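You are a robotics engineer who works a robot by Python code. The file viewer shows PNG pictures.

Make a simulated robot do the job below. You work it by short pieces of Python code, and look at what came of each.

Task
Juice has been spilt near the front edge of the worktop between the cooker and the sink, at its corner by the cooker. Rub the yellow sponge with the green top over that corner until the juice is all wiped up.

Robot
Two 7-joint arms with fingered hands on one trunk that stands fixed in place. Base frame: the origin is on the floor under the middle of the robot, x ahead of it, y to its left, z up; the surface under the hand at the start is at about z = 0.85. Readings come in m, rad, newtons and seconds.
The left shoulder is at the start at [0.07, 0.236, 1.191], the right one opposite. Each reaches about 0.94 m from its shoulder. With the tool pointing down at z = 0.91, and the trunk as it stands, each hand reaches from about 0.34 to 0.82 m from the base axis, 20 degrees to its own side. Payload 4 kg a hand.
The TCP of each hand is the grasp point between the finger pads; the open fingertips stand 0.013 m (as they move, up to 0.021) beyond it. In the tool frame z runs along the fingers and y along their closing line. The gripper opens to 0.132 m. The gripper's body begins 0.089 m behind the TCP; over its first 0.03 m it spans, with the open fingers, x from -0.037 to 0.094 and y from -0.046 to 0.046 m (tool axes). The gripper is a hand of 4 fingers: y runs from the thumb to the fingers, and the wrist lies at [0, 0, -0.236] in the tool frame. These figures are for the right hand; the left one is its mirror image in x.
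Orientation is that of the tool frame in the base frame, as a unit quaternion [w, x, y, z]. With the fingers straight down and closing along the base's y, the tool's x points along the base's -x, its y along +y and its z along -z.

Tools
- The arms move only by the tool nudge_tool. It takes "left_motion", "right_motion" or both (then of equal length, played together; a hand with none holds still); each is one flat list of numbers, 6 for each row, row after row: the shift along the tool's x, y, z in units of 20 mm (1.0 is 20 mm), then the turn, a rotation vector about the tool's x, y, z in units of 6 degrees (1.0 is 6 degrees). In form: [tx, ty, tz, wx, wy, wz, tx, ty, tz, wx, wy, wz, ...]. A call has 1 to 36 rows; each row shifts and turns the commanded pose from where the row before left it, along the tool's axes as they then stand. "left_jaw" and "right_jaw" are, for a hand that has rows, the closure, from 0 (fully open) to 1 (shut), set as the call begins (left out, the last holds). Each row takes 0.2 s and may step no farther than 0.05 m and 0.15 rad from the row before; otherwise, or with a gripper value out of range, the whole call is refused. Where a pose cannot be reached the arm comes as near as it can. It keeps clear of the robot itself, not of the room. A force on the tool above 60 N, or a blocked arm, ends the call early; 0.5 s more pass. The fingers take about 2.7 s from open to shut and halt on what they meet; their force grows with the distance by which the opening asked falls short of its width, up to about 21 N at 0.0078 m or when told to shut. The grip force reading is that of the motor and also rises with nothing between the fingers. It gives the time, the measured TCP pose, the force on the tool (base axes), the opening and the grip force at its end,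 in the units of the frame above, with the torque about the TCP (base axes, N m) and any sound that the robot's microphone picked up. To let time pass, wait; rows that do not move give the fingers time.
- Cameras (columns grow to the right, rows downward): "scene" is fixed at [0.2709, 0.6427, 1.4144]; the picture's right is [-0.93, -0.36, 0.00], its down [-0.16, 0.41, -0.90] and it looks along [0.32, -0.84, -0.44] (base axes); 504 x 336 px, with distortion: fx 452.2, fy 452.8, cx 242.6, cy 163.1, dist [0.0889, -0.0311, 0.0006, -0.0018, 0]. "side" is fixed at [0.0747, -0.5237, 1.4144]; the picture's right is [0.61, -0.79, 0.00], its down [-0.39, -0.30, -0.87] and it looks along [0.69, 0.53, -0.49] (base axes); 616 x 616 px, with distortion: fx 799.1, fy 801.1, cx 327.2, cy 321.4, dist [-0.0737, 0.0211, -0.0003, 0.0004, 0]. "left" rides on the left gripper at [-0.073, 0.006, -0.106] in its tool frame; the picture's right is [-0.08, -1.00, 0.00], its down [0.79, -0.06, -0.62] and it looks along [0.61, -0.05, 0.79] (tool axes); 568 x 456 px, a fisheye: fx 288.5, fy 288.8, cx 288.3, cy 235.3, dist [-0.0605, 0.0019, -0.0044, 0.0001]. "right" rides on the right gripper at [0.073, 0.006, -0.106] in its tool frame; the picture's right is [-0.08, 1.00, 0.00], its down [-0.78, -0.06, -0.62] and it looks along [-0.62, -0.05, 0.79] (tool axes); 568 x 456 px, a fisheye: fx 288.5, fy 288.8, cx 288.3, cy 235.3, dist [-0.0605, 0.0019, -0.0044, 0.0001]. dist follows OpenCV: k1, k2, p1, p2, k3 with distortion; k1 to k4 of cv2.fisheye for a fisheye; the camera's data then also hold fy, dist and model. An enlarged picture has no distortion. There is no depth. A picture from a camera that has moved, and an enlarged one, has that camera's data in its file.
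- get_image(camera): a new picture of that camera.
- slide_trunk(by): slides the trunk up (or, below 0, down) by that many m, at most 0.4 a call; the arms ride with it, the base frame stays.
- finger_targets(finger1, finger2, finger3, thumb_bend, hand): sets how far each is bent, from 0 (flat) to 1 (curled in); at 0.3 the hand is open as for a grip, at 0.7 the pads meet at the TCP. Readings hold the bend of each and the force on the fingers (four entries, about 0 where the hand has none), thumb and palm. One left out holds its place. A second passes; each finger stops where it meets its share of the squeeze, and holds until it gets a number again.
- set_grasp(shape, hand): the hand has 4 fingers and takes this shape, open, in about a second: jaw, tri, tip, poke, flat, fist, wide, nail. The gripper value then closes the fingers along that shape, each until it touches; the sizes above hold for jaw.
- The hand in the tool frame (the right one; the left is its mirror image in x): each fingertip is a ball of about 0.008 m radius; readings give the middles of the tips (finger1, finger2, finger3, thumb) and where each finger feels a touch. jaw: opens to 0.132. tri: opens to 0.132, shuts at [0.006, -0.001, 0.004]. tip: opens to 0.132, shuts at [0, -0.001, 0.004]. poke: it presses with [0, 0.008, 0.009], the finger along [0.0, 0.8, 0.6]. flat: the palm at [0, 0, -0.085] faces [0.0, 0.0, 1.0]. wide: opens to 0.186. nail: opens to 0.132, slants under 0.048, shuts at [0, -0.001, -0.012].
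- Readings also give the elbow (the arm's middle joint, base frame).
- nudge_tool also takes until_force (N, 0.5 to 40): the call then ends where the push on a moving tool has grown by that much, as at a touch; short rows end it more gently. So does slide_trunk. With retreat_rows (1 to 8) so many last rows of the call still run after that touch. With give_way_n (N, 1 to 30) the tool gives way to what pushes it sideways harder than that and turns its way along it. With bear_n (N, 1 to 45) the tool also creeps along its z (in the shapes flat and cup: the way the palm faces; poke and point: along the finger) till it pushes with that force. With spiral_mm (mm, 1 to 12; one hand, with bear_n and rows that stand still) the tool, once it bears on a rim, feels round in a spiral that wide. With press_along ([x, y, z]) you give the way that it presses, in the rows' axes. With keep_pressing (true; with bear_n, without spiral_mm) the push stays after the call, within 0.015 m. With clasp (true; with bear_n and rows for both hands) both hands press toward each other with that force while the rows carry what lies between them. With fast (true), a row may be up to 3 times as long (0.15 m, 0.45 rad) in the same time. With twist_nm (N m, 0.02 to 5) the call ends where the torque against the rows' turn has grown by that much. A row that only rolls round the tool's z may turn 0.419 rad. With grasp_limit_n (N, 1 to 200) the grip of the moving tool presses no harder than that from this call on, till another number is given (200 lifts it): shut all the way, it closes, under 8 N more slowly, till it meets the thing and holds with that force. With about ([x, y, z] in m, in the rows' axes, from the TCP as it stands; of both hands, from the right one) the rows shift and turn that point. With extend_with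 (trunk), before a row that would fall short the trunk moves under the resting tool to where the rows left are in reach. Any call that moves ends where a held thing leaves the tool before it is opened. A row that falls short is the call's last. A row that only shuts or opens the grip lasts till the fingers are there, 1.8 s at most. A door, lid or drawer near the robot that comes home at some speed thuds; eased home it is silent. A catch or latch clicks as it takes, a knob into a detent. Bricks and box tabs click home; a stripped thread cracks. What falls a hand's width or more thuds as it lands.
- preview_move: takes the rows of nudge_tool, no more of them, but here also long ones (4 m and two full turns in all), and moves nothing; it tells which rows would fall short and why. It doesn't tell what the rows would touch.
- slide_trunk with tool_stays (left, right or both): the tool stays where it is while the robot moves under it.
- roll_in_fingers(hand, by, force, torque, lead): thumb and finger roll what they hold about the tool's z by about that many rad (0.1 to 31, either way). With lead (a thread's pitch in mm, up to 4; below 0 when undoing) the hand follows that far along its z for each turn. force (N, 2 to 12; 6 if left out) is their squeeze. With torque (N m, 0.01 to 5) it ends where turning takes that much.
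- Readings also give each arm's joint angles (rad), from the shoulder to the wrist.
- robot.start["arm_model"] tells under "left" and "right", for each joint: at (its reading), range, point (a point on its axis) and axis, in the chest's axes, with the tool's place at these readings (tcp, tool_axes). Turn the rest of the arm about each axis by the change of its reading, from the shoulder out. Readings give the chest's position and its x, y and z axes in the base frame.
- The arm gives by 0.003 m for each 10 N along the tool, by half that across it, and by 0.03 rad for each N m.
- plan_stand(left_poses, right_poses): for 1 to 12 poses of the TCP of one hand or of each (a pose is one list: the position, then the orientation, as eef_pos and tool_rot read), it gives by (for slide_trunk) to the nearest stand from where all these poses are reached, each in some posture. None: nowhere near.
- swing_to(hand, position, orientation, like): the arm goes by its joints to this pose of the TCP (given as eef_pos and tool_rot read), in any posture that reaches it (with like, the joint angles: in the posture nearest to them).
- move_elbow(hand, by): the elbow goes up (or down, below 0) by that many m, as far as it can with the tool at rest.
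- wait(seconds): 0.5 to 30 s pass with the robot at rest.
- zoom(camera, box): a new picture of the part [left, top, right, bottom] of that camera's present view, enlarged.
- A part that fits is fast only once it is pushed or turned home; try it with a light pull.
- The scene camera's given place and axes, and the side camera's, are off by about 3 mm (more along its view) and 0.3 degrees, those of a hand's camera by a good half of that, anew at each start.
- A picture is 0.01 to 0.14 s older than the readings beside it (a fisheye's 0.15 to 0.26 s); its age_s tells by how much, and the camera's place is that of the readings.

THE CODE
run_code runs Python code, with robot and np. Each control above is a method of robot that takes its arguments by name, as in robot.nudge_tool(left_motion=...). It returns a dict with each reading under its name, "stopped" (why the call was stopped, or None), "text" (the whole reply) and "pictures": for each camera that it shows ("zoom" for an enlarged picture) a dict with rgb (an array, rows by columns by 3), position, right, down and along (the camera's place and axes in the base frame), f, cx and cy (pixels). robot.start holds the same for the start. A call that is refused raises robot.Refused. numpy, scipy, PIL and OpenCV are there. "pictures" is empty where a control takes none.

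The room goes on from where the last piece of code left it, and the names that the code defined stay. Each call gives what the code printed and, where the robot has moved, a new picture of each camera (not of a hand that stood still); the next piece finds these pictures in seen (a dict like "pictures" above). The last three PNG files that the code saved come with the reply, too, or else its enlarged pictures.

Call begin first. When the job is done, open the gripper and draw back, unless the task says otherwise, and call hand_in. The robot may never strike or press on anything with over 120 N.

Request:
begin()

```text
The code runs in /workdir/runs/start0.
time_s: 0.0
left_eef_pos: [0.6299, 0.2361, 1.155]
left_tool_rot: [0.0, 0.001, 1.0, 0.0]
left_contact_force: [0.4, 0.5, -0.1]
left_torque: [0.01, 0.03, 0.04]
left_width: 0.1321
left_finger_force: 0.1
left_shape: jaw
left_bend: [0.3, 0.3, 0.3, 0.3]
left_finger forces: [0.0, 0.0, 0.0, 0.0, 0.0, 0.0]
left_fingertips: [[-0.0223, 0.0742, 0.0053], [-0.0001, 0.0738, 0.0051], [0.0232, 0.0735, 0.0055], [-0.0003, -0.076, 0.004]]
left_joint angles: [2.379, 0.175, -2.515, 1.035, -1.457, 1.035, -2.623]
left_elbow: [0.3256, 0.2742, 1.4239]
right_eef_pos: [0.584, -0.2475, 1.1546]
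right_tool_rot: [-0.002, 0.0, 1.0, 0.0]
right_contact_force: [0.9, -0.1, 0.1]
right_torque: [0.0, -0.02, -0.03]
right_width: 0.1318
right_finger_force: 0.1
right_shape: jaw
right_bend: [0.3, 0.3, 0.3, 0.3]
right_finger forces: [0.0, 0.0, 0.0, 0.0, 0.1, 0.0]
right_fingertips: [[0.023, 0.0746, 0.0048], [-0.0007, 0.0741, 0.0055], [-0.0221, 0.0737, 0.0043], [-0.0002, -0.075, 0.0038]]
right_joint angles: [2.471, 0.356, -2.374, 1.321, -1.461, 0.885, 0.663]
right_elbow: [0.2934, -0.3368, 1.4378]
trunk travel left (down, up): [-0.67, 0.27]
chest position: [0.005, -0.0006, 1.1907]
chest axes: [[1.0, -0.0002, -0.0041], [0.0002, 1.0, 0.0002], [0.0041, -0.0002, 1.0]]
at 0 s; pictures: scene, right, left, side
```

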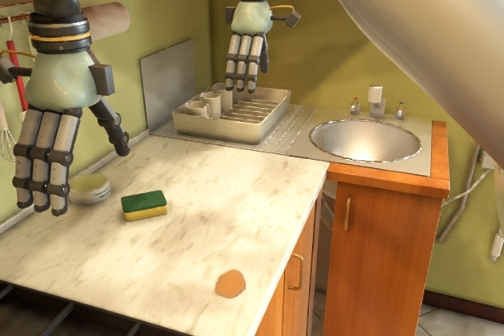

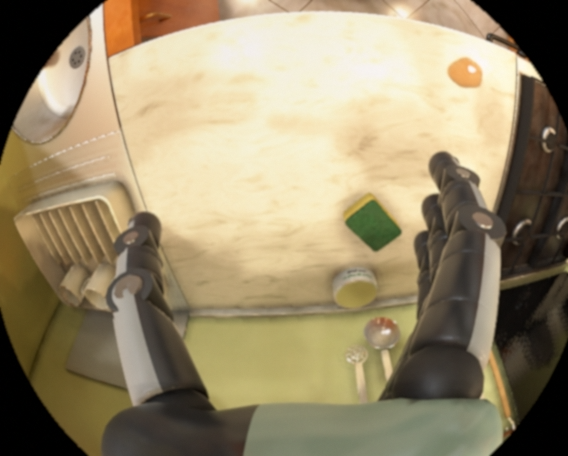

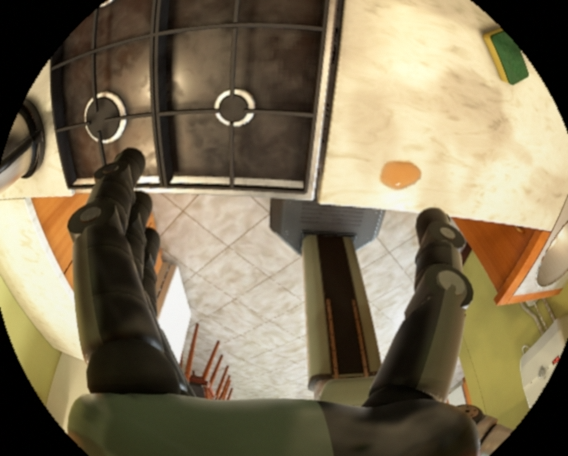

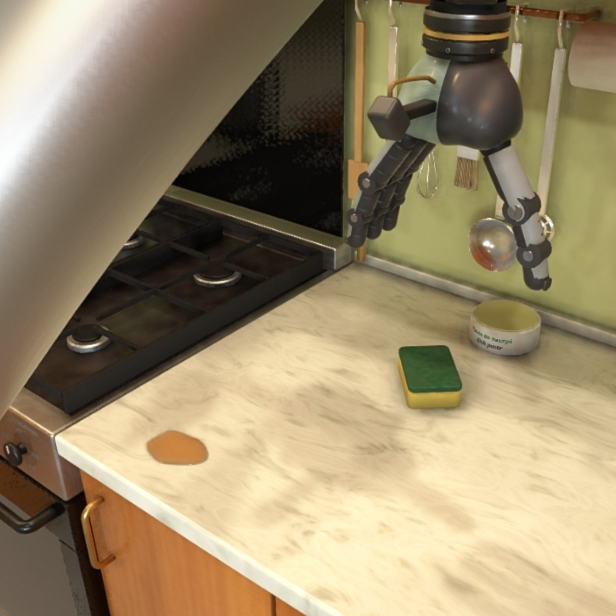

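```python
import cv2, numpy as np
from PIL import Image
from scipy.spatial.transform import Rotation as R
S=robot.start
print(S.keys())
for k,p in S['pictures'].items():
    print(k,{a:b for a,b in p.items() if a!='rgb'})
z1=robot.zoom(camera='side',box=[370,320,490,440])
z2=robot.zoom(camera='scene',box=[105,170,185,250])
z3=robot.zoom(camera='side',box=[40,370,240,530])
for z in (z1,z2,z3):
    print({a:(b if a!='rgb' else b.shape) for a,b in z['pictures']['zoom'].items()})
```

```text
dict_keys(['stopped', 'text', 'time_s', 'left_eef_pos', 'left_tool_rot', 'left_contact_force', 'left_torque', 'left_width', 'left_finger_force', 'left_shape', 'left_bend', 'left_finger forces', 'left_fingertips', 'left_joint angles', 'left_elbow', 'right_eef_pos', 'right_tool_rot', 'right_contact_force', 'right_torque', 'right_width', 'right_finger_force', 'right_shape', 'right_bend', 'right_finger forces', 'right_fingertips', 'right_joint angles', 'right_elbow', 'trunk travel left (down, up)', 'chest position', 'chest axes', 'pictures', 'arm_model'])
scene {'position': array([0.2709, 0.6427, 1.4144]), 'right': array([-0.9333, -0.3591,  0.    ]), 'down': array([-0.1587,  0.4124, -0.8971]), 'along': array([ 0.3221, -0.8373, -0.4419]), 'f': 452.2, 'cx': 242.6, 'cy': 163.1, 'fy': 452.8, 'dist': array([ 0.0889, -0.0311,  0.0006, -0.0018,  0.    ]), 'model': 'radial', 'age_s': 0.121}
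right {'position': array([ 0.5097, -0.2415,  1.2612]), 'right': array([ 0.0777,  0.997 , -0.    ]), 'down': array([ 0.7862, -0.0613,  0.6149]), 'along': array([ 0.613 , -0.0478, -0.7886]), 'f': 288.5, 'cx': 288.3, 'cy': 235.3, 'fy': 288.8, 'dist': array([-0.0605,  0.0019, -0.0044,  0.0001]), 'model': 'fisheye', 'age_s': 0.19}
left {'position': array([0.7024, 0.2414, 1.2611]), 'right': array([ 7.600e-02, -9.971e-01, -3.000e-04]), 'down': array([-0.7838, -0.0599,  0.6181]), 'along': array([-0.6163, -0.0468, -0.7862]), 'f': 288.5, 'cx': 288.3, 'cy': 235.3, 'fy': 288.8, 'dist': array([-0.0605,  0.0019, -0.0044,  0.0001]), 'model': 'fisheye', 'age_s': 0.252}
side {'position': array([ 0.0747, -0.5237,  1.4144]), 'right': array([ 0.6134, -0.7898,  0.    ]), 'down': array([-0.3904, -0.3032, -0.8693]), 'along': array([ 0.6866,  0.5332, -0.4943]), 'f': 799.1, 'cx': 327.2, 'cy': 321.4, 'fy': 801.1, 'dist': array([-0.0737,  0.0211, -0.0003,  0.0004,  0.    ]), 'model': 'radial', 'age_s': 0.108}
{'position': array([ 0.0747, -0.5237,  1.4144]), 'right': array([ 0.6134, -0.7898,  0.    ]), 'down': array([-0.3904, -0.3032, -0.8693]), 'along': array([ 0.6866,  0.5332, -0.4943]), 'f': 4077.6, 'cx': -218.4, 'cy': 8.2, 'age_s': 0.108, 'rgb': (616, 616, 3)}
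{'position': array([0.2709, 0.6427, 1.4144]), 'right': array([-0.9333, -0.3591,  0.    ]), 'down': array([-0.1587,  0.4124, -0.8971]), 'along': array([ 0.3221, -0.8373, -0.4419]), 'f': 1887.1, 'cx': 655.7, 'cy': -28.6, 'age_s': 0.121, 'rgb': (332, 504, 3)}
{'position': array([ 0.0747, -0.5237,  1.4144]), 'right': array([ 0.6134, -0.7898,  0.    ]), 'down': array([-0.3904, -0.3032, -0.8693]), 'along': array([ 0.6866,  0.5332, -0.4943]), 'f': 2410.7, 'cx': 879.4, 'cy': -84.0, 'age_s': 0.108, 'rgb': (616, 616, 3)}
at 0 s; pictures: 002_zoom.png, 003_zoom.png, 004_zoom.png
```

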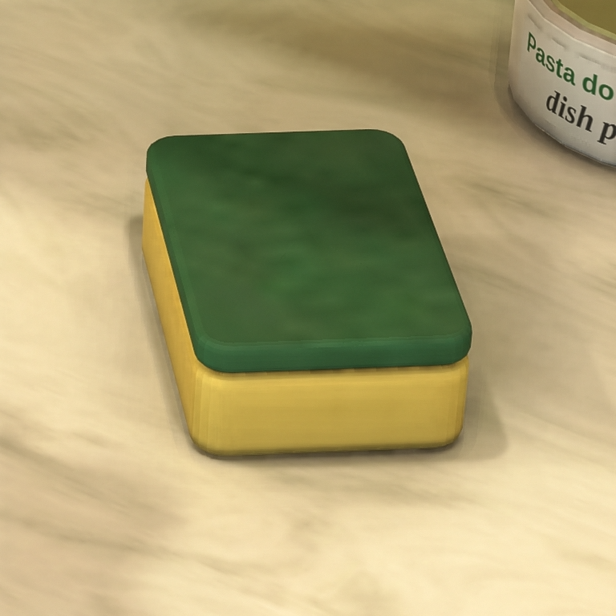

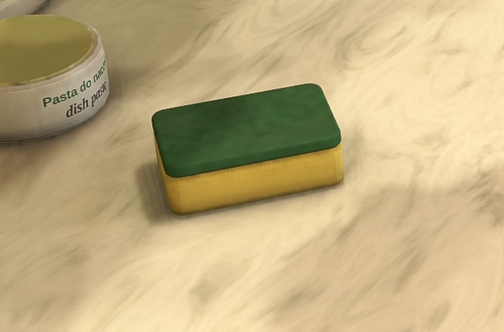

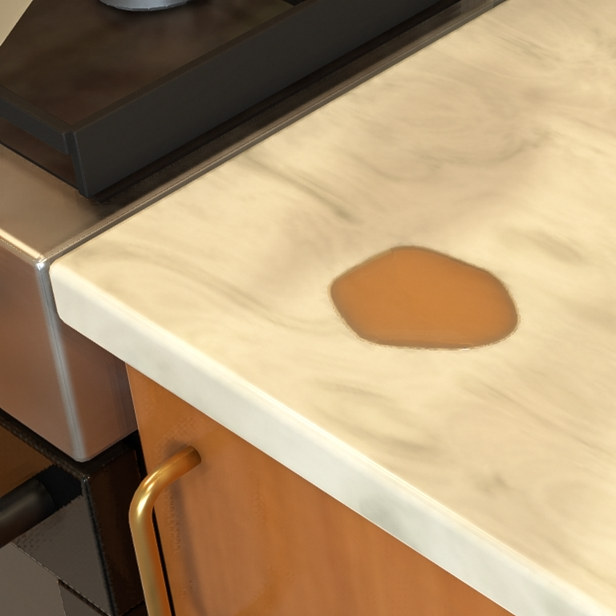

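```python
def ray(p,u,v):
    m=p.get('model')
    K=np.array([[p['f'],0,p['cx']],[0,p.get('fy',p['f']),p['cy']],[0,0,1]])
    pt=np.array([[[u,v]]],float)
    if m=='fisheye': x,y=cv2.fisheye.undistortPoints(pt,K,np.array(p['dist']))[0,0]
    elif m=='radial': x,y=cv2.undistortPoints(pt,K,np.array(p['dist']))[0,0]
    else: x,y=(u-p['cx'])/p['f'],(v-p['cy'])/p['f']
    d=x*p['right']+y*p['down']+p['along']
    return np.array(p['position']),d/np.linalg.norm(d)
def onz(p,u,v,z):
    o,d=ray(p,u,v); return o+d*(z-o[2])/d[2]
def tri(*rs):
    A=np.zeros((3,3));b=np.zeros(3)
    for o,d in rs:
        M=np.eye(3)-np.outer(d,d);A+=M;b+=M@o
    x=np.linalg.solve(A,b)
    return x,[round(float(np.linalg.norm(np.cross(x-o,d))),4) for o,d in rs]
def proj(p,X):
    X=np.array(X,float)-p['position']; c=np.array([X@p['right'],X@p['down'],X@p['along']])
    K=np.array([[p['f'],0,p['cx']],[0,p.get('fy',p['f']),p['cy']],[0,0,1]])
    m=p.get('model')
    if m=='fisheye': return cv2.fisheye.projectPoints(c.reshape(1,1,3),np.zeros(3),np.zeros(3),K,np.array(p['dist']))[0].ravel()
    if m=='radial': return cv2.projectPoints(c.reshape(1,1,3),np.zeros(3),np.zeros(3),K,np.array(p['dist']))[0].ravel()
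    return (K@(c/c[2]))[:2]
np.set_printoptions(precision=4,suppress=True)
P=S['pictures']
print('juice',tri(ray(P['scene'],230.5,283.5),ray(P['side'],177.5,448),ray(P['left'],400,175),ray(P['right'],465,72.5)))
print('juice',tri(ray(P['scene'],230.5,283.5),ray(P['side'],177.5,448)))
Z1,Z2,Z3=[z['pictures']['zoom'] for z in (z1,z2,z3)]
print('sponge top',tri(ray(Z1,305,232),ray(Z2,247,124)))
print(tri(ray(Z1,305,232),ray(Z2,247,124),ray(P['right'],374,225),ray(P['left'],510,57)))
for z in(0.88,0.885):
  print([onz(Z1,u,v,z) for u,v in [(143,137),(400,128),(476,338),(198,347)]])
  print([onz(Z2,u,v,z) for u,v in [(149,110),(320,81),(343,136),(166,169)]])
print('corner',onz(Z3,50,264,0.85),onz(Z3,616,590,0.85),onz(Z3,505,0,0.85))
print([onz(Z3,u,v,0.85) for u,v in [(330,290),(400,246),(485,270),(518,315),(470,348),(365,342)]])
print(robot.start['arm_model'])
```

```text
juice (array([0.5249, 0.0411, 0.8499]), [0.0026, 0.0035, 0.0029, 0.0017])
juice (array([0.5273, 0.0422, 0.8488]), [0.0022, 0.0022])
sponge top (array([ 0.8055, -0.1149,  0.8794]), [0.002, 0.002])
(array([ 0.8013, -0.1156,  0.8784]), [0.0053, 0.0029, 0.0043, 0.0033])
[array([ 0.821 , -0.0591,  0.88  ]), array([ 0.8644, -0.1079,  0.88  ]), array([ 0.7935, -0.1695,  0.88  ]), array([ 0.7509, -0.1206,  0.88  ])]
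[array([ 0.8613, -0.1051,  0.88  ]), array([ 0.789 , -0.1681,  0.88  ]), array([ 0.7465, -0.1194,  0.88  ]), array([ 0.8171, -0.0564,  0.88  ])]
[array([ 0.814 , -0.0634,  0.885 ]), array([ 0.857 , -0.1117,  0.885 ]), array([ 0.7868, -0.1729,  0.885 ]), array([ 0.7445, -0.1244,  0.885 ])]
[array([ 0.8558, -0.0981,  0.885 ]), array([ 0.7841, -0.1605,  0.885 ]), array([ 0.742 , -0.1123,  0.885 ]), array([ 0.812 , -0.0498,  0.885 ])]
corner [0.4564 0.1694 0.85  ] [ 0.4654 -0.1144  0.85  ] [0.6963 0.1706 0.85  ]
[array([0.5109, 0.0739, 0.85  ]), array([0.5451, 0.0733, 0.85  ]), array([0.5547, 0.037 , 0.85  ]), array([0.5435, 0.0082, 0.85  ]), array([0.5196, 0.0085, 0.85  ]), array([0.4987, 0.0409, 0.85  ])]
{'left': {'at': [2.37801, 0.17383, -2.51572, 1.03498, -1.45665, 1.03463, -2.62323], 'range': [[-1.15192, 2.96706], [-0.40143, 2.56563], [-2.56563, 2.56563], [0.03491, 2.51327], [-1.46608, 1.46608], [-2.00713, 2.00713], [-3.00197, 3.00197]], 'point': [[0.0652, 0.1624, 0.0005], [0.0652, 0.2357, 0.0005], [0.1358, 0.2537, 0.0749], [0.3214, 0.2777, 0.2334], [0.5845, 0.1773, 0.2459], [0.6183, 0.2359, 0.2061], [0.6187, 0.2359, 0.1511]], 'axis': [[0.0, -1.0, 0.0002], [-0.7252, 0.0001, 0.6886], [-0.6782, -0.1731, -0.7142], [0.3283, 0.7981, -0.5052], [-0.2474, -0.4435, -0.8615], [-0.8682, 0.4961, -0.006], [-0.007, -0.0001, 1.0]], 'slides': [False, False, False, False, False, False, False], 'tcp': [0.6199, 0.2359, -0.0303], 'tool_axes': [[-1.0, 0.0007, -0.007], [0.0007, 1.0, 0.0001], [0.007, 0.0001, -1.0]]}, 'right': {'at': [2.47086, 0.3564, -2.3733, 1.32034, -1.46119, 0.88471, 0.66253], 'range': [[-1.15192, 2.96706], [-0.40143, 2.56563], [-2.56563, 2.56563], [0.03491, 2.51327], [-1.46608, 1.46608], [-2.00713, 2.00713], [-3.00197, 3.00197]], 'point': [[0.0652, -0.1621, 0.0006], [0.0652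, -0.2353, 0.0006], [0.1256, -0.2717, 0.0773], [0.2889, -0.336, 0.2485], [0.5353, -0.1992, 0.255], [0.573, -0.2471, 0.2055], [0.5733, -0.2471, 0.1505]], 'axis': [[0.0, -1.0, 0.0002], [0.7859, -0.0001, -0.6183], [0.5795, -0.3488, 0.7366], [-0.391, 0.674, 0.6268], [0.3842, -0.4993, 0.7766], [0.7886, 0.6148, 0.0052], [0.0069, -0.0004, -1.0]], 'slides': [False, False, False, False, False, False, False], 'tcp': [0.5746, -0.2472, -0.0308], 'tool_axes': [[-1.0, 0.0004, -0.0069], [0.0004, 1.0, -0.0004], [0.0069, -0.0004, -1.0]]}}
at 0 s; pictures: none, as the robot has not moved
```

```python
def Rq(q): return R.from_quat([q[1],q[2],q[3],q[0]])
def qR(r):
    q=r.as_quat(); return [q[3],q[0],q[1],q[2]]
R0=R.from_matrix(np.diag([-1.,1,-1]))
def down(yaw): return R.from_euler('z',yaw,degrees=True)*R0
def rows_to(p0,r0,p1,r1,step=0.03,astep=0.12,n=None):
    p0=np.array(p0,float);p1=np.array(p1,float)
    rv=(r0.inv()*r1).as_rotvec()
    if n is None: n=max(1,int(np.ceil(np.linalg.norm(p1-p0)/step)),int(np.ceil(np.linalg.norm(rv)/astep)))
    out=[]
    for i in range(n):
        ri=r0*R.from_rotvec(rv*i/n)
        out+=list(ri.inv().apply((p1-p0)/n)/0.02)+list(rv/n/np.radians(6))
    return [float(x) for x in out]
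last=S
def show(r,h='right'):
    print('t',r['time_s'],'stop',r['stopped'],'pos',r[h+'_eef_pos'],'eul',(Rq(r[h+'_tool_rot'])*R0.inv()).as_euler('xyz',degrees=True).round(1),'F',r[h+'_contact_force'],'T',r[h+'_torque'],'w',r[h+'_width'],'gf',r[h+'_finger_force'],'q',r[h+'_joint angles'])
print('tub',tri(ray(P['side'],505.5,316),ray(P['scene'],88,182),ray(P['right'],355,293)))
print(onz(P['side'],470,318,0.89),onz(P['side'],541,320,0.89))
poses=[[0.8045,-0.113,0.878]+qR(down(41)),[0.8045,-0.113,0.96]+qR(down(41)),[0.526,0.041,0.878]+qR(down(41)),[0.526,0.1,0.878]+qR(down(41)),[0.526,0.1,0.878]+qR(down(0)),[0.526,0.1,0.878]+qR(down(90))]
print(robot.plan_stand(right_poses=[[float(x) for x in p] for p in poses]))
m=rows_to(S['right_eef_pos'],Rq(S['right_tool_rot']),[0.8045,-0.113,0.99],down(41))+rows_to([0.8045,-0.113,0.99],down(41),[0.8045,-0.113,0.878],down(41))
print(robot.preview_move(right_motion=m)['text'])
```

```text
tub (array([ 0.9719, -0.1357,  0.8812]), [0.003, 0.0013, 0.004])
[ 0.9278 -0.1036  0.89  ] [ 0.9816 -0.1817  0.89  ]
{'stopped': None, 'text': 'by: None', 'by': None, 'pictures': {}}
right hand would fall short: row 6, 7, 8, 9, 10, 11 (row 6: joint 3, 5 at its end (1 is at the shoulder); short by 0.019 m and 0.035 rad; no clear posture reaches the last pose from here; it does with the tool turned by [0.349, -0.401, 0.0] rad about the base axes; with extend_with the robot looks for a place from which the rows are in reach)
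right fingertips at the last pose, as now bent (base frame): [[0.738, -0.072, 0.874], [0.756, -0.057, 0.874], [0.773, -0.042, 0.874], [0.853, -0.17, 0.876]]
at 0 s; pictures: scene, side
```

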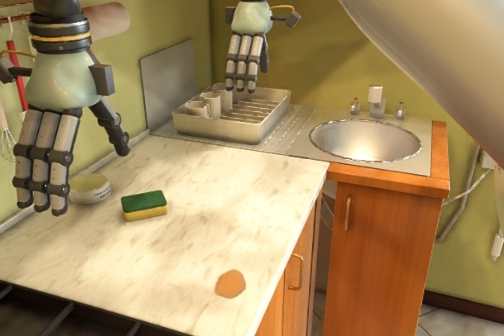

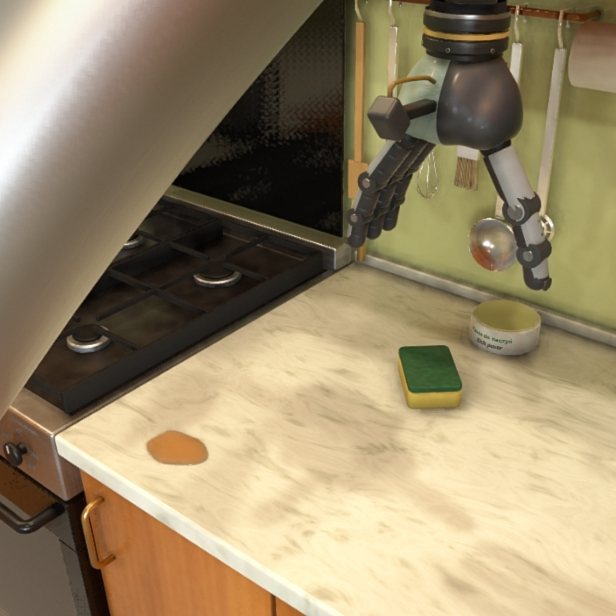

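```python
def lean(yaw,th,roll=0): return down(yaw)*R.from_euler('y',-th,degrees=True)*R.from_euler('x',roll,degrees=True)
print(lean(41,20).as_matrix())
for th in (8,12,15,18,22,26,30):
    r=lean(41,th)
    ps=[[0.8045,-0.113,0.885]+qR(r),[0.8045,-0.113,0.93]+qR(r)]
    a=robot.plan_stand(right_poses=[[float(x) for x in p] for p in ps])
    m=rows_to(S['right_eef_pos'],Rq(S['right_tool_rot']),[0.78,-0.135,0.97],r)+rows_to([0.78,-0.135,0.97],r,[0.8045,-0.113,0.885],r)
    print(th,a['by'],robot.preview_move(right_motion=m)['text'].split('\n')[0])
```

```text
[[-0.7092 -0.6561  0.2581]
 [-0.6165  0.7547  0.2244]
 [-0.342  -0.     -0.9397]]
8 None right hand would fall short: row 9, 10, 11, 12, 14 (row 9: joint 3 at its end (1 is at the shoulder); short by 0.014 m and 0.035 rad; no clear posture reaches the last pose from here; it does with the tool turned by [0.349, -0.401, 0.0] rad about the base axes; with extend_with the robot looks for a place from which the rows are in reach)
12 None right hand would fall short: row 11, 12, 13, 14 (row 11: joint 3 at its end (1 is at the shoulder); short by 0.012 m and 0.0 rad; another posture of the arm reaches the last pose; with extend_with the robot looks for a place from which the rows are in reach)
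15 None right hand would fall short: row 14 (row 14: joint 3 at its end (1 is at the shoulder); short by 0.022 m and 0.0 rad; another posture of the arm reaches the last pose; with extend_with the robot looks for a place from which the rows are in reach)
18 None every row is in reach
22 -0.1 every row is in reach
26 0.0 every row is in reach
30 -0.1 every row is in reach
at 0 s; pictures: scene, side
```

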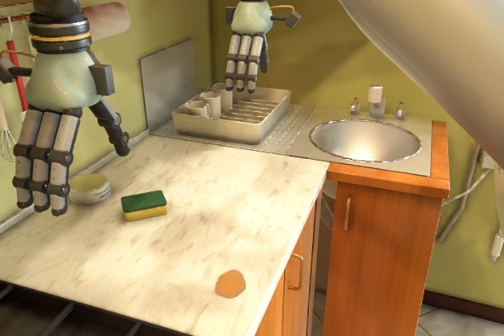

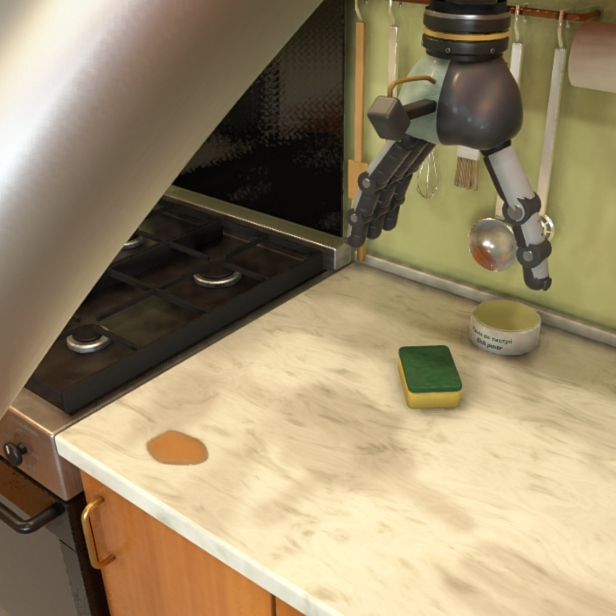

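```python
cmd={'right':[np.array(S['right_eef_pos']),Rq(S['right_tool_rot'])],'left':[np.array(S['left_eef_pos']),Rq(S['left_tool_rot'])]}
def go(p,r=None,h='right',step=0.03,n=None,jaw=None,pad=0,**kw):
    global last
    p0,r0=np.array(last[h+'_eef_pos']),Rq(last[h+'_tool_rot'])
    if r is None: r=cmd[h][1]
    m=rows_to(p0,r0,p,r,step=step,n=n)+[0.]*6*pad
    a={h+'_motion':m}
    if jaw is not None: a[h+'_jaw']=jaw
    last=robot.nudge_tool(**a,**kw)
    cmd[h]=[np.array(p,float),r]
    show(last,h); return last
def tips(r,h='right'):
    return np.array(r[h+'_eef_pos'])+Rq(r[h+'_tool_rot']).apply(np.array(r[h+'_fingertips']))
go([0.60,0.32,1.17],h='left')
RL=lean(41,18)
go([0.785,-0.130,0.96],RL,jaw=0.22)
print(last['text']); print(tips(last))
z1=robot.zoom(camera='side',box=[330,240,530,440])
z2=robot.zoom(camera='scene',box=[80,130,230,230])
```

```text
t 1.8 stop None pos [0.5983, 0.3092, 1.1672] eul [ 0.1 -0.3 -0. ] F [-0.5, -0.2, -0.3] T [-0.01, -0.01, 0.0] w 0.1321 gf 0.1 q [2.484, 0.339, -2.552, 1.182, -1.461, 0.969, -2.684]
t 5.2 stop None pos [0.7885, -0.1348, 0.9612] eul [ -0.4 -18.2  41. ] F [-0.5, -0.1, 0.4] T [0.0, -0.02, 0.0] w 0.1027 gf 0.1 q [1.866, 0.117, -2.29, 0.714, -0.916, 0.696, 0.131]
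time_s: 5.2
left_eef_pos: [0.5994, 0.3075, 1.1667]
left_tool_rot: [0.003, 0.0, 1.0, 0.001]
left_contact_force: [-0.2, -0.3, -0.1]
left_torque: [0.0, 0.01, 0.02]
left_width: 0.1321
left_finger_force: 0.2
left_shape: jaw
left_bend: [0.3, 0.3, 0.3, 0.3]
left_finger forces: [0.0, 0.0, 0.1, 0.1, 0.0, 0.1]
left_fingertips: [[-0.0223, 0.0742, 0.0053], [-0.0001, 0.0738, 0.0051], [0.0232, 0.0735, 0.0055], [-0.0003, -0.076, 0.004]]
left_joint angles: [2.485, 0.34, -2.548, 1.187, -1.463, 0.965, -2.679]
left_elbow: [0.2916, 0.3352, 1.4352]
right_eef_pos: [0.7885, -0.1348, 0.9612]
right_tool_rot: [0.149, -0.345, 0.925, 0.052]
right_contact_force: [-0.5, -0.1, 0.4]
right_torque: [0.0, -0.02, 0.0]
right_width: 0.1027
right_finger_force: 0.1
right_shape: jaw
right_bend: [0.39, 0.39, 0.39, 0.39]
right_finger forces: [0.0, 0.0, 0.0, 0.0, 0.1, 0.0]
right_fingertips: [[0.0233, 0.0604, 0.0049], [0.0001, 0.0597, 0.0052], [-0.0231, 0.0608, 0.0049], [0.0001, -0.061, 0.0037]]
right_joint angles: [1.866, 0.117, -2.29, 0.714, -0.916, 0.696, 0.131]
right_elbow: [0.4072, -0.254, 1.2693]
right joints allow a turn about the tool's z of: [3.142, -3.316]
trunk travel left (down, up): [-0.67, 0.27]
chest position: [0.0063, 0.0012, 1.1921]
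chest axes: [[1.0, 0.0, -0.0044], [0.0, 1.0, -0.0003], [0.0044, 0.0003, 1.0]]
[[ 0.7335 -0.1027  0.9489]
 [ 0.7506 -0.0887  0.9558]
 [ 0.7665 -0.0734  0.9633]
 [ 0.8292 -0.1803  0.9581]]
at 5 s; pictures: scene, right, left, side, 025_zoom.png, 026_zoom.png
```

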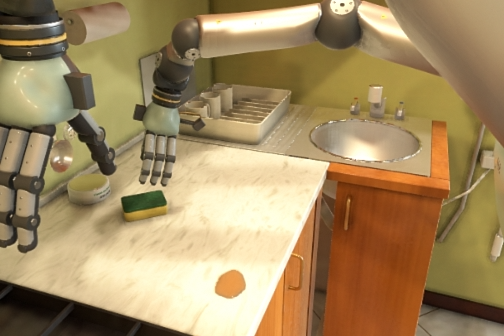

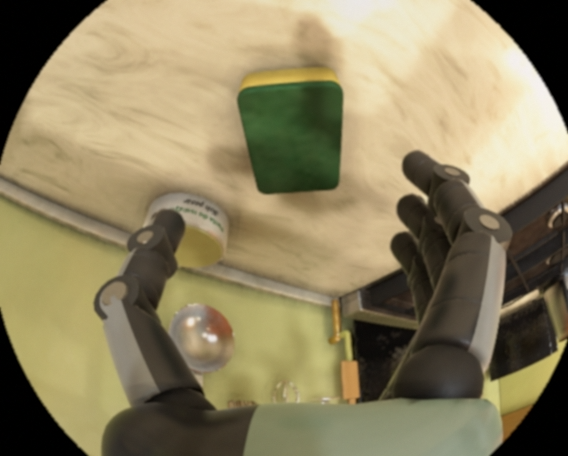

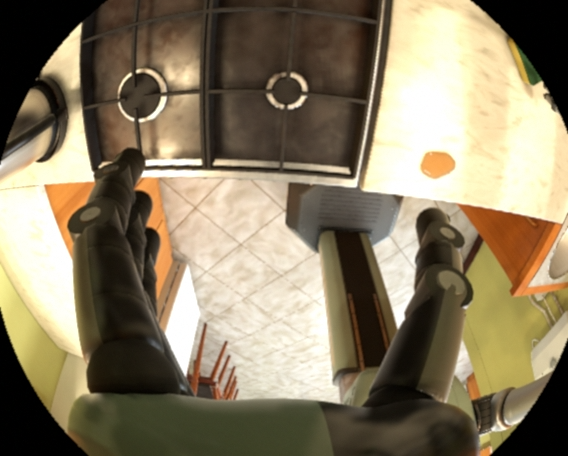

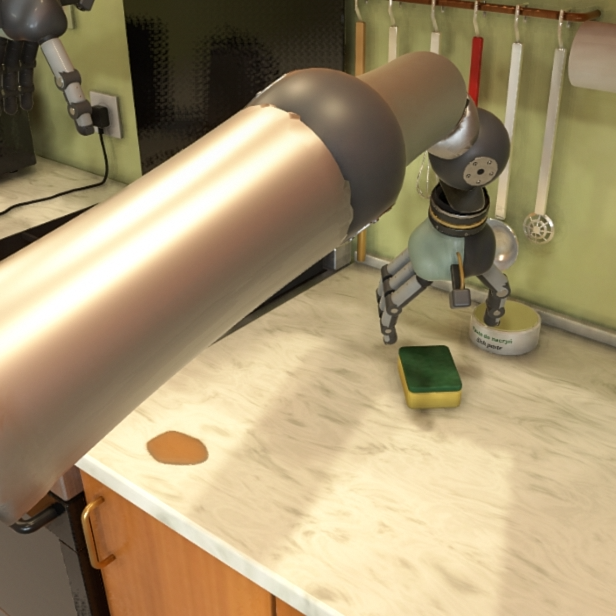

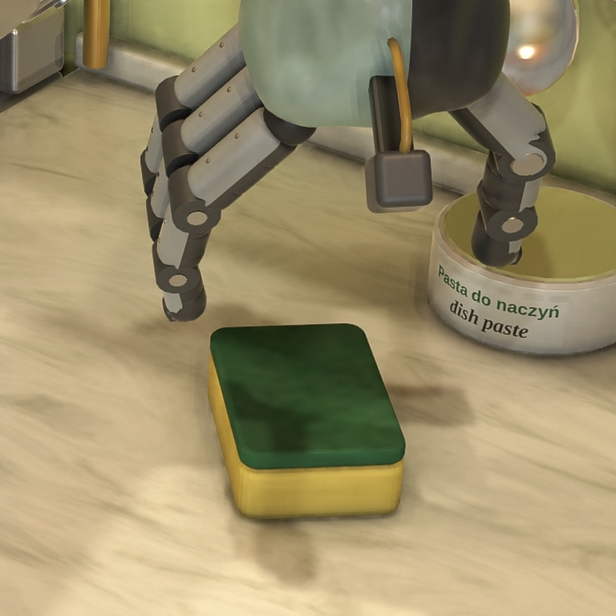

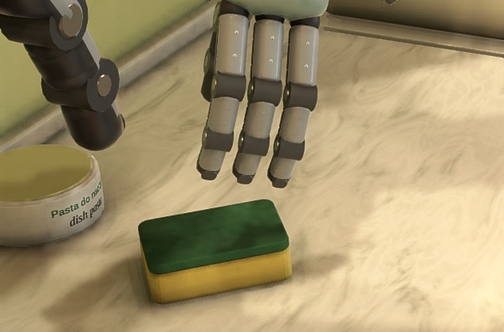

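```python
def green_rect(p,z=0.879):
    im=p['rgb'].astype(int)
    m=((im[...,1]>im[...,0]+14)&(im[...,1]>im[...,2]+10)&(im[...,0]<85)).astype(np.uint8)
    n,l,st,c=cv2.connectedComponentsWithStats(m)
    k=1+np.argmax(st[1:,4])
    cs,_=cv2.findContours((l==k).astype(np.uint8),cv2.RETR_EXTERNAL,cv2.CHAIN_APPROX_NONE)
    pts=np.array([onz(p,u,v,z)[:2] for u,v in max(cs,key=len)[:,0]])
    (cx,cy),(w,h),a=cv2.minAreaRect((pts*1000).astype(np.float32))
    return np.round([cx,cy,w,h,a],1),st[k]
for k in('right','side','scene'): print(k,green_rect(seen[k],0.877))
print([onz(seen['right'],u,v,0.88) for u,v in [(236,91),(344,82),(339,189),(258,194)]])
```

```text
right (array([ 800.6, -116.8,   94.5,   64.2,   41.2]), array([ 239,   82,  103,  105, 8480], dtype=int32))
side (array([ 805.9, -115.9,   95.8,   63.5,   41.4]), array([ 400,  349,   61,   43, 2012], dtype=int32))
scene (array([ 804.6, -113.9,   87.7,   64.3,   42.9]), array([125, 191,  41,  20, 517], dtype=int32))
[array([ 0.7857, -0.1717,  0.88  ]), array([ 0.7424, -0.1238,  0.88  ]), array([ 0.8146, -0.0599,  0.88  ]), array([ 0.8578, -0.1096,  0.88  ])]
at 5 s; pictures: none, as the robot has not moved
```

```python
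g=np.array([0.797,-0.120,0.875])
print(robot.preview_move(right_motion=rows_to(last['right_eef_pos'],Rq(last['right_tool_rot']),g,RL))['text'].split('\n')[0])
go(g+[0,0,0.035],RL,step=0.02)
go(g,RL,step=0.008,until_force=5)
print(tips(last))
z1=robot.zoom(camera='side',box=[350,290,510,450])
z2=robot.zoom(camera='scene',box=[90,160,210,240])
```

```text
every row is in reach
t 6.8 stop None pos [0.7936, -0.1154, 0.9094] eul [  0.3 -18.   41. ] F [0.9, -0.1, 0.2] T [-0.02, 0.01, -0.02] w 0.1027 gf 0.2 q [1.754, 0.044, -2.32, 0.593, -0.857, 0.709, 0.145]
t 8.5 stop None pos [0.798, -0.1225, 0.8761] eul [  0.2 -17.9  41. ] F [0.5, 0.3, 0.0] T [0.06, 0.0, -0.02] w 0.1027 gf 0.0 q [1.686, 0.03, -2.344, 0.532, -0.812, 0.712, 0.143]
[[ 0.7427 -0.0905  0.8645]
 [ 0.7599 -0.0765  0.8713]
 [ 0.7758 -0.0612  0.8787]
 [ 0.8388 -0.1678  0.8723]]
at 9 s; pictures: scene, right, side, 031_zoom.png, 032_zoom.png
```

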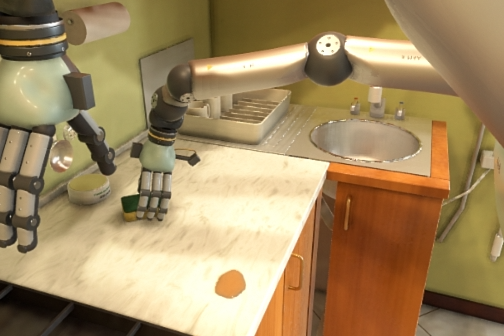

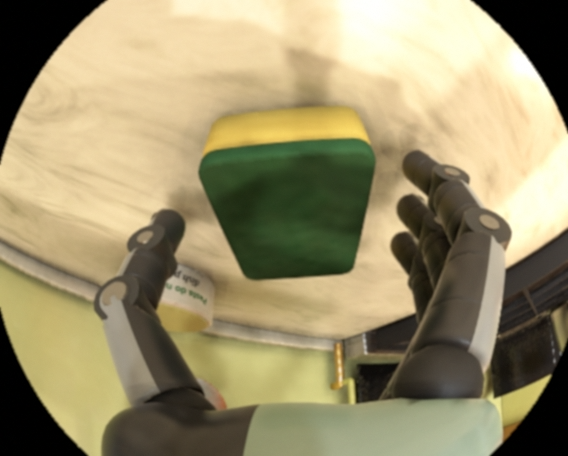

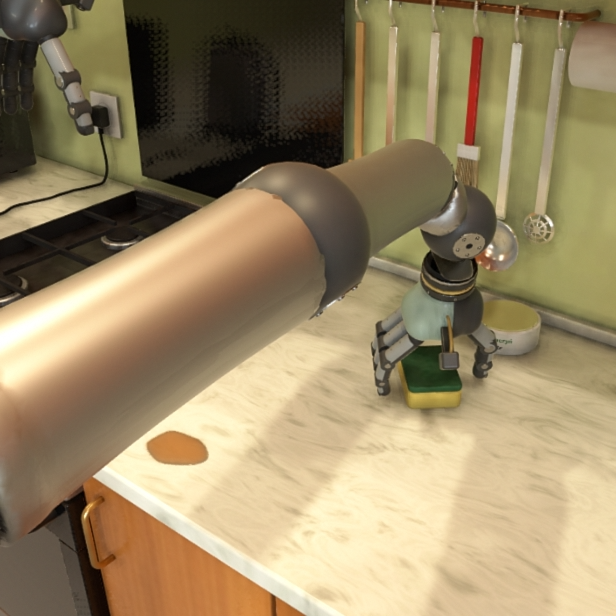

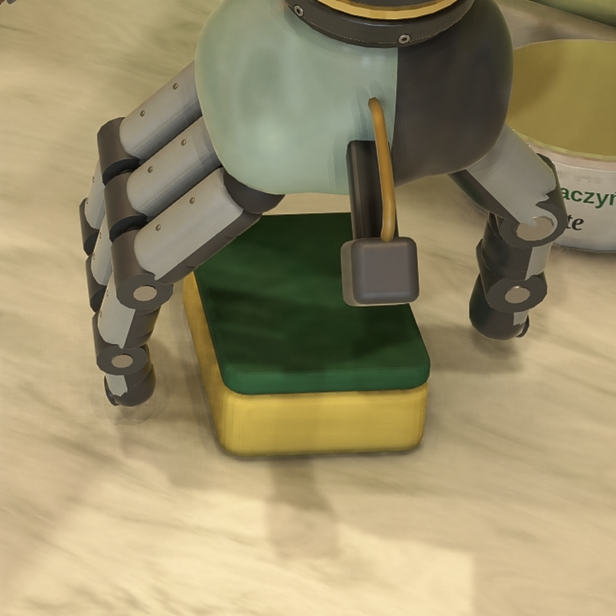

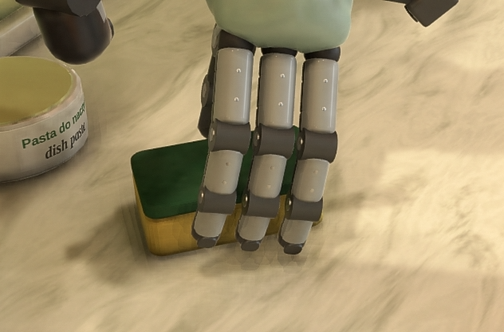

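```python
def rel(d,h='right',n=None,step=0.02,**kw):
    return go(np.array(last[h+'_eef_pos'])+d,Rq(last[h+'_tool_rot']),h=h,n=n,step=step,**kw)
rel([0,0.002,-0.003],until_force=4)
last=robot.nudge_tool(right_motion=[0]*6*8,right_jaw=1.0,grasp_limit_n=12)
print(last['text']);print(tips(last))
z1=robot.zoom(camera='side',box=[350,290,510,450])
z2=robot.zoom(camera='scene',box=[90,160,210,240])
```

```text
t 9.2 stop None pos [0.7977, -0.1181, 0.8734] eul [  0.2 -17.9  41. ] F [-0.6, -0.5, 0.3] T [-0.01, -0.01, 0.02] w 0.1027 gf 0.1 q [1.679, 0.024, -2.347, 0.525, -0.806, 0.712, 0.147]
time_s: 13.1
left_eef_pos: [0.5996, 0.3079, 1.1666]
left_tool_rot: [0.003, 0.0, 1.0, 0.001]
left_contact_force: [0.3, 0.1, 0.2]
left_mean force: [-0.01, -0.09, -0.02]
left_torque: [0.01, -0.01, 0.0]
left_width: 0.1321
left_finger_force: 0.2
left_shape: jaw
left_bend: [0.3, 0.3, 0.3, 0.3]
left_finger forces: [0.1, 0.1, 0.1, 0.0, 0.0, 0.0]
left_fingertips: [[-0.0223, 0.0742, 0.0053], [-0.0001, 0.0738, 0.0051], [0.0232, 0.0735, 0.0055], [-0.0003, -0.076, 0.004]]
left_joint angles: [2.485, 0.34, -2.548, 1.187, -1.463, 0.965, -2.679]
left_elbow: [0.2916, 0.3352, 1.4352]
right_eef_pos: [0.7969, -0.1198, 0.8741]
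right_tool_rot: [0.147, -0.346, 0.925, 0.056]
right_contact_force: [-0.3, 0.7, 0.1]
right_mean force: [-0.03, 0.2, 0.12]
right_torque: [0.03, 0.01, 0.02]
right_width: 0.0437
right_finger_force: 0.0
right_shape: jaw
right_bend: [0.66, 0.66, 0.66, 0.46]
right_finger forces: [0.1, 0.0, 0.1, 0.1, 0.0, 0.0]
right_fingertips: [[0.0224, 0.0139, 0.006], [-0.0004, 0.0152, 0.0057], [-0.023, 0.0134, 0.0066], [0.0002, -0.0512, 0.0031]]
right_joint angles: [1.681, 0.026, -2.346, 0.527, -0.808, 0.71, 0.147]
right_elbow: [0.4188, -0.2236, 1.206]
right joints allow a turn about the tool's z of: [2.967, -3.316]
trunk travel left (down, up): [-0.67, 0.27]
chest position: [0.0065, 0.0015, 1.1921]
chest axes: [[1.0, 0.0, -0.0045], [0.0, 1.0, -0.0006], [0.0045, 0.0006, 1.0]]
[[ 0.7731 -0.1221  0.8615]
 [ 0.7885 -0.1069  0.8688]
 [ 0.8061 -0.094   0.875 ]
 [ 0.8311 -0.1579  0.871 ]]
at 13 s; pictures: scene, right, side, 036_zoom.png, 037_zoom.png
```

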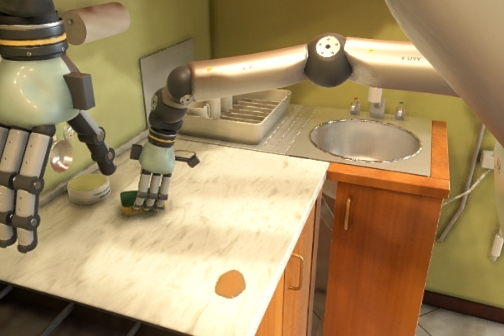

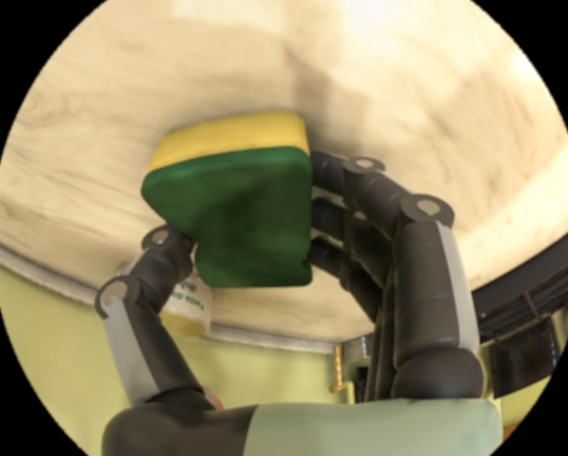

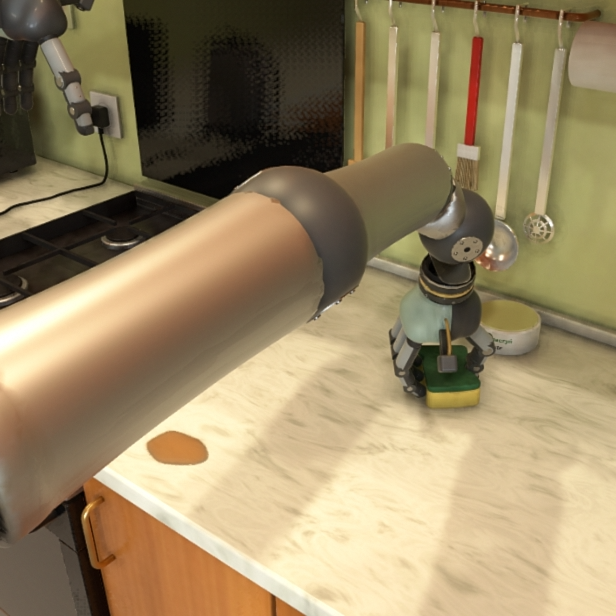

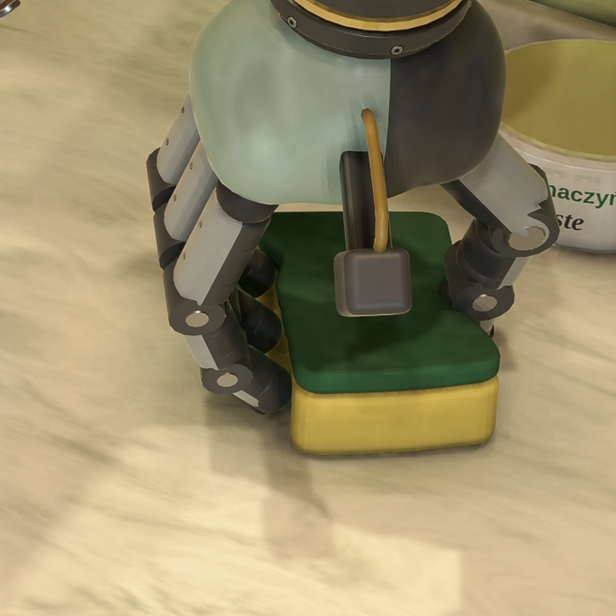

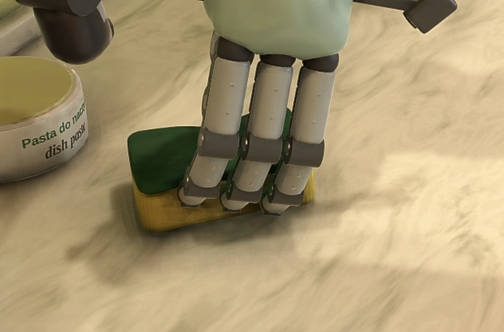

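```python
def grip(r,h='right'):
    print('w',r[h+'_width'],'gf',r[h+'_finger_force'],'bend',r[h+'_bend'],'ff',r[h+'_finger forces'],'tips',r[h+'_fingertips'],{k:v for k,v in r.items() if 'touch' in k or 'sound' in k or 'mean' in k})
for i in range(3):
    last=robot.wait(seconds=0.6); show(last); grip(last)
```

```text
t 13.9 stop None pos [0.7974, -0.1197, 0.8737] eul [  0.1 -18.1  41. ] F [-1.1, -0.5, 0.4] T [-0.03, -0.05, 0.04] w 0.0332 gf 6.5 q [1.681, 0.024, -2.346, 0.527, -0.808, 0.712, 0.147]
w 0.0332 gf 6.5 bend [0.7, 0.7, 0.7, 0.46] ff [0.0, 0.0, 0.0, 0.0, 0.0, 0.0] tips [[0.0224, 0.0051, 0.0065], [0.0, 0.0054, 0.0065], [-0.0226, 0.0062, 0.0076], [0.0001, -0.0538, 0.0027]] {'left_mean force': [-0.13, -0.22, -0.04], 'right_mean force': [-0.21, 0.39, 1.28]}
t 14.6 stop None pos [0.7979, -0.1208, 0.8731] eul [  0.1 -18.1  41. ] F [-0.3, 0.6, 0.3] T [-0.04, -0.04, 0.01] w 0.0304 gf 11.4 q [1.681, 0.026, -2.346, 0.527, -0.808, 0.71, 0.147]
w 0.0304 gf 11.4 bend [0.72, 0.72, 0.72, 0.49] ff [0.1, 0.1, 0.0, 0.0, 0.0, 0.1] tips [[0.0229, 0.0018, 0.0051], [0.0008, 0.0033, 0.0053], [-0.0231, 0.0018, 0.0052], [0.0002, -0.046, 0.0033]] {'left_mean force': [-0.05, -0.1, -0.03], 'right_mean force': [0.18, -0.29, 1.52]}
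t 15.2 stop None pos [0.7979, -0.1207, 0.8732] eul [  0.1 -18.1  41. ] F [-0.7, -0.3, 2.0] T [-0.01, -0.05, 0.01] w 0.0282 gf 12.1 q [1.681, 0.026, -2.346, 0.527, -0.808, 0.709, 0.147]
w 0.0282 gf 12.1 bend [0.72, 0.72, 0.73, 0.5] ff [0.0, 0.1, 0.1, 0.0, 0.0, 0.0] tips [[0.0223, 0.0, 0.0055], [-0.0002, 0.0019, 0.0048], [-0.0228, -0.0002, 0.0041], [0.0005, -0.0459, 0.0022]] {'left_mean force': [-0.25, -0.42, -0.1], 'right_mean force': [0.4, -0.19, 1.28]}
at 15 s; pictures: scene, right, side
```

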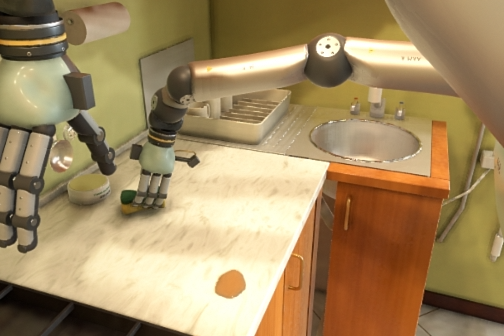

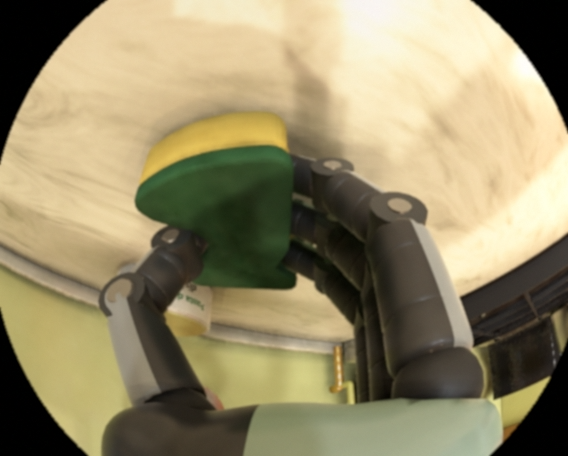

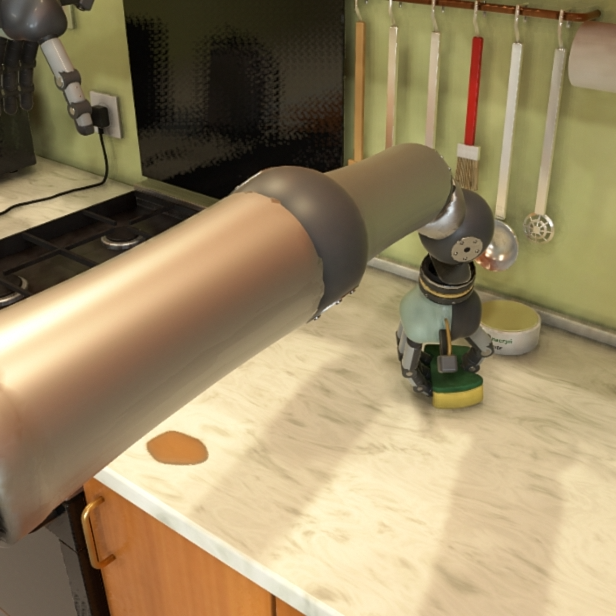

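```python
rel([-0.012,-0.010,0.045],step=0.01)
grip(last)
z1=robot.zoom(camera='side',box=[350,260,530,440])
z2=robot.zoom(camera='scene',box=[90,140,210,240])
```

```text
t 16.8 stop None pos [0.7844, -0.1295, 0.9189] eul [  0.1 -18.1  41. ] F [0.1, -0.1, 0.0] T [0.01, 0.0, 0.0] w 0.0265 gf 12.1 q [1.798, 0.127, -2.257, 0.723, -0.89, 0.632, 0.129]
w 0.0265 gf 12.1 bend [0.72, 0.73, 0.73, 0.5] ff [0.0, 0.1, 0.1, 0.0, 0.1, 0.0] tips [[0.0231, 0.001, 0.005], [-0.0009, 0.0009, 0.0047], [-0.023, -0.0016, 0.0036], [0.0001, -0.0439, 0.003]] {}
at 17 s; pictures: scene, right, side, 044_zoom.png, 045_zoom.png
```

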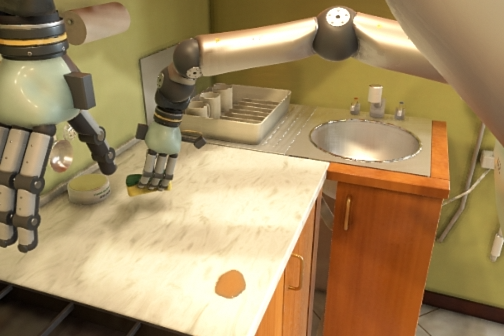

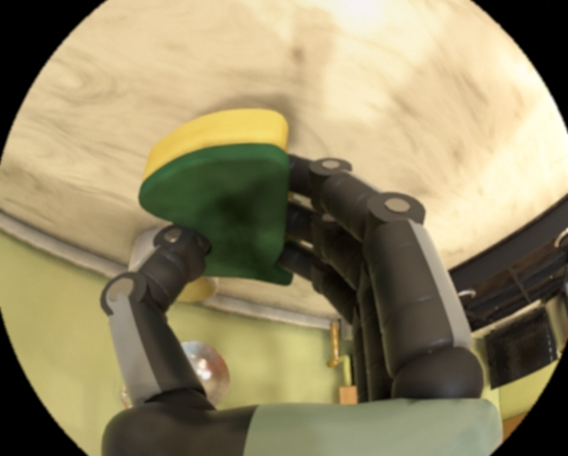

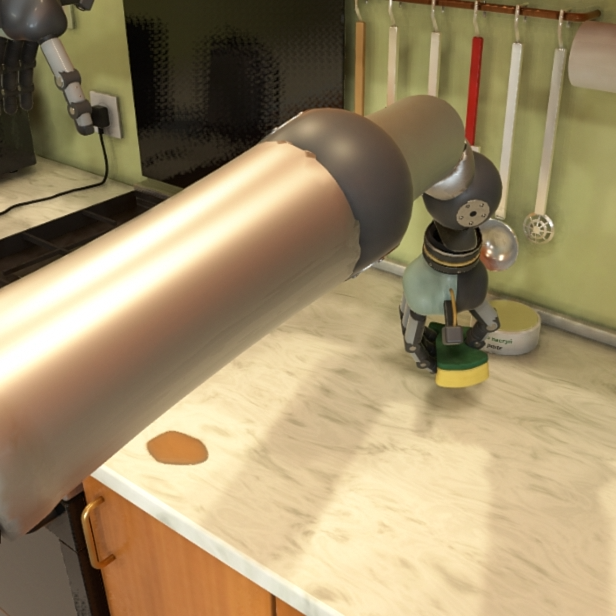

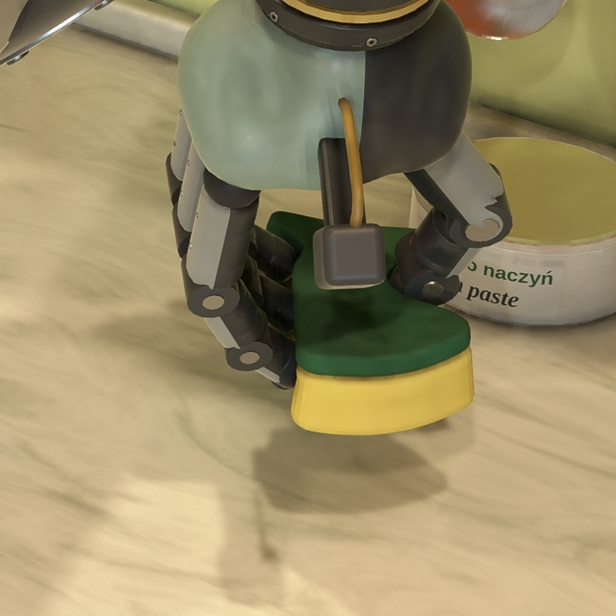

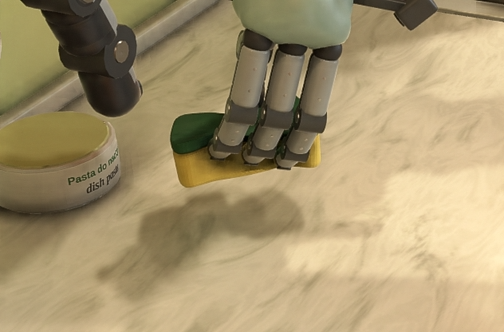

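```python
go([0.63,-0.06,0.92],RL,step=0.025)
go([0.63,-0.06,0.885],RL,step=0.015)
go([0.63,-0.06,0.874],RL,step=0.004,until_force=2)
last=robot.nudge_tool(right_motion=[0]*6*10,right_jaw=0.15); show(last); grip(last)
z1=robot.zoom(camera='scene',box=[130,190,280,290])
```

```text
t 19.3 stop None pos [0.6294, -0.0604, 0.9184] eul [  0.1 -18.1  41. ] F [0.0, 0.0, -0.5] T [-0.01, -0.02, -0.02] w 0.0266 gf 12.3 q [1.913, 0.403, -2.007, 1.595, -0.977, 0.157, 0.522]
t 20.4 stop None pos [0.6295, -0.0602, 0.8842] eul [ -0.4 -17.7  41.2] F [0.0, 0.0, 0.2] T [-0.01, 0.0, 0.0] w 0.0266 gf 12.3 q [1.852, 0.387, -2.026, 1.578, -0.946, 0.106, 0.508]
t 21.8 stop stopped in row 3 (right hand): the force on the tool changed by as much as was asked; the commanded pose now lies on the row's line, as far along as the tool got pos [0.6319, -0.0585, 0.8767] eul [  0.1 -18.2  41. ] F [0.5, 0.2, 1.3] T [-0.01, -0.01, 0.0] w 0.0267 gf 12.0 q [1.834, 0.396, -2.026, 1.578, -0.929, 0.089, 0.501]
t 25.0 stop None pos [0.6319, -0.0584, 0.8766] eul [  0.1 -18.2  41. ] F [-0.1, 0.1, -0.6] T [0.03, -0.02, -0.01] w 0.1121 gf 0.1 q [1.834, 0.396, -2.026, 1.578, -0.929, 0.091, 0.501]
w 0.1121 gf 0.1 bend [0.36, 0.36, 0.36, 0.36] ff [0.0, 0.0, 0.0, 0.0, 0.0, 0.0] tips [[0.023, 0.0641, 0.0059], [0.0009, 0.0642, 0.0053], [-0.0237, 0.0646, 0.0051], [0.0001, -0.0658, 0.0025]] {'left_mean force': [-0.07, -0.09, -0.02], 'right_mean force': [0.01, 0.07, 0.16]}
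at 25 s; pictures: scene, right, side, 051_zoom.png
```

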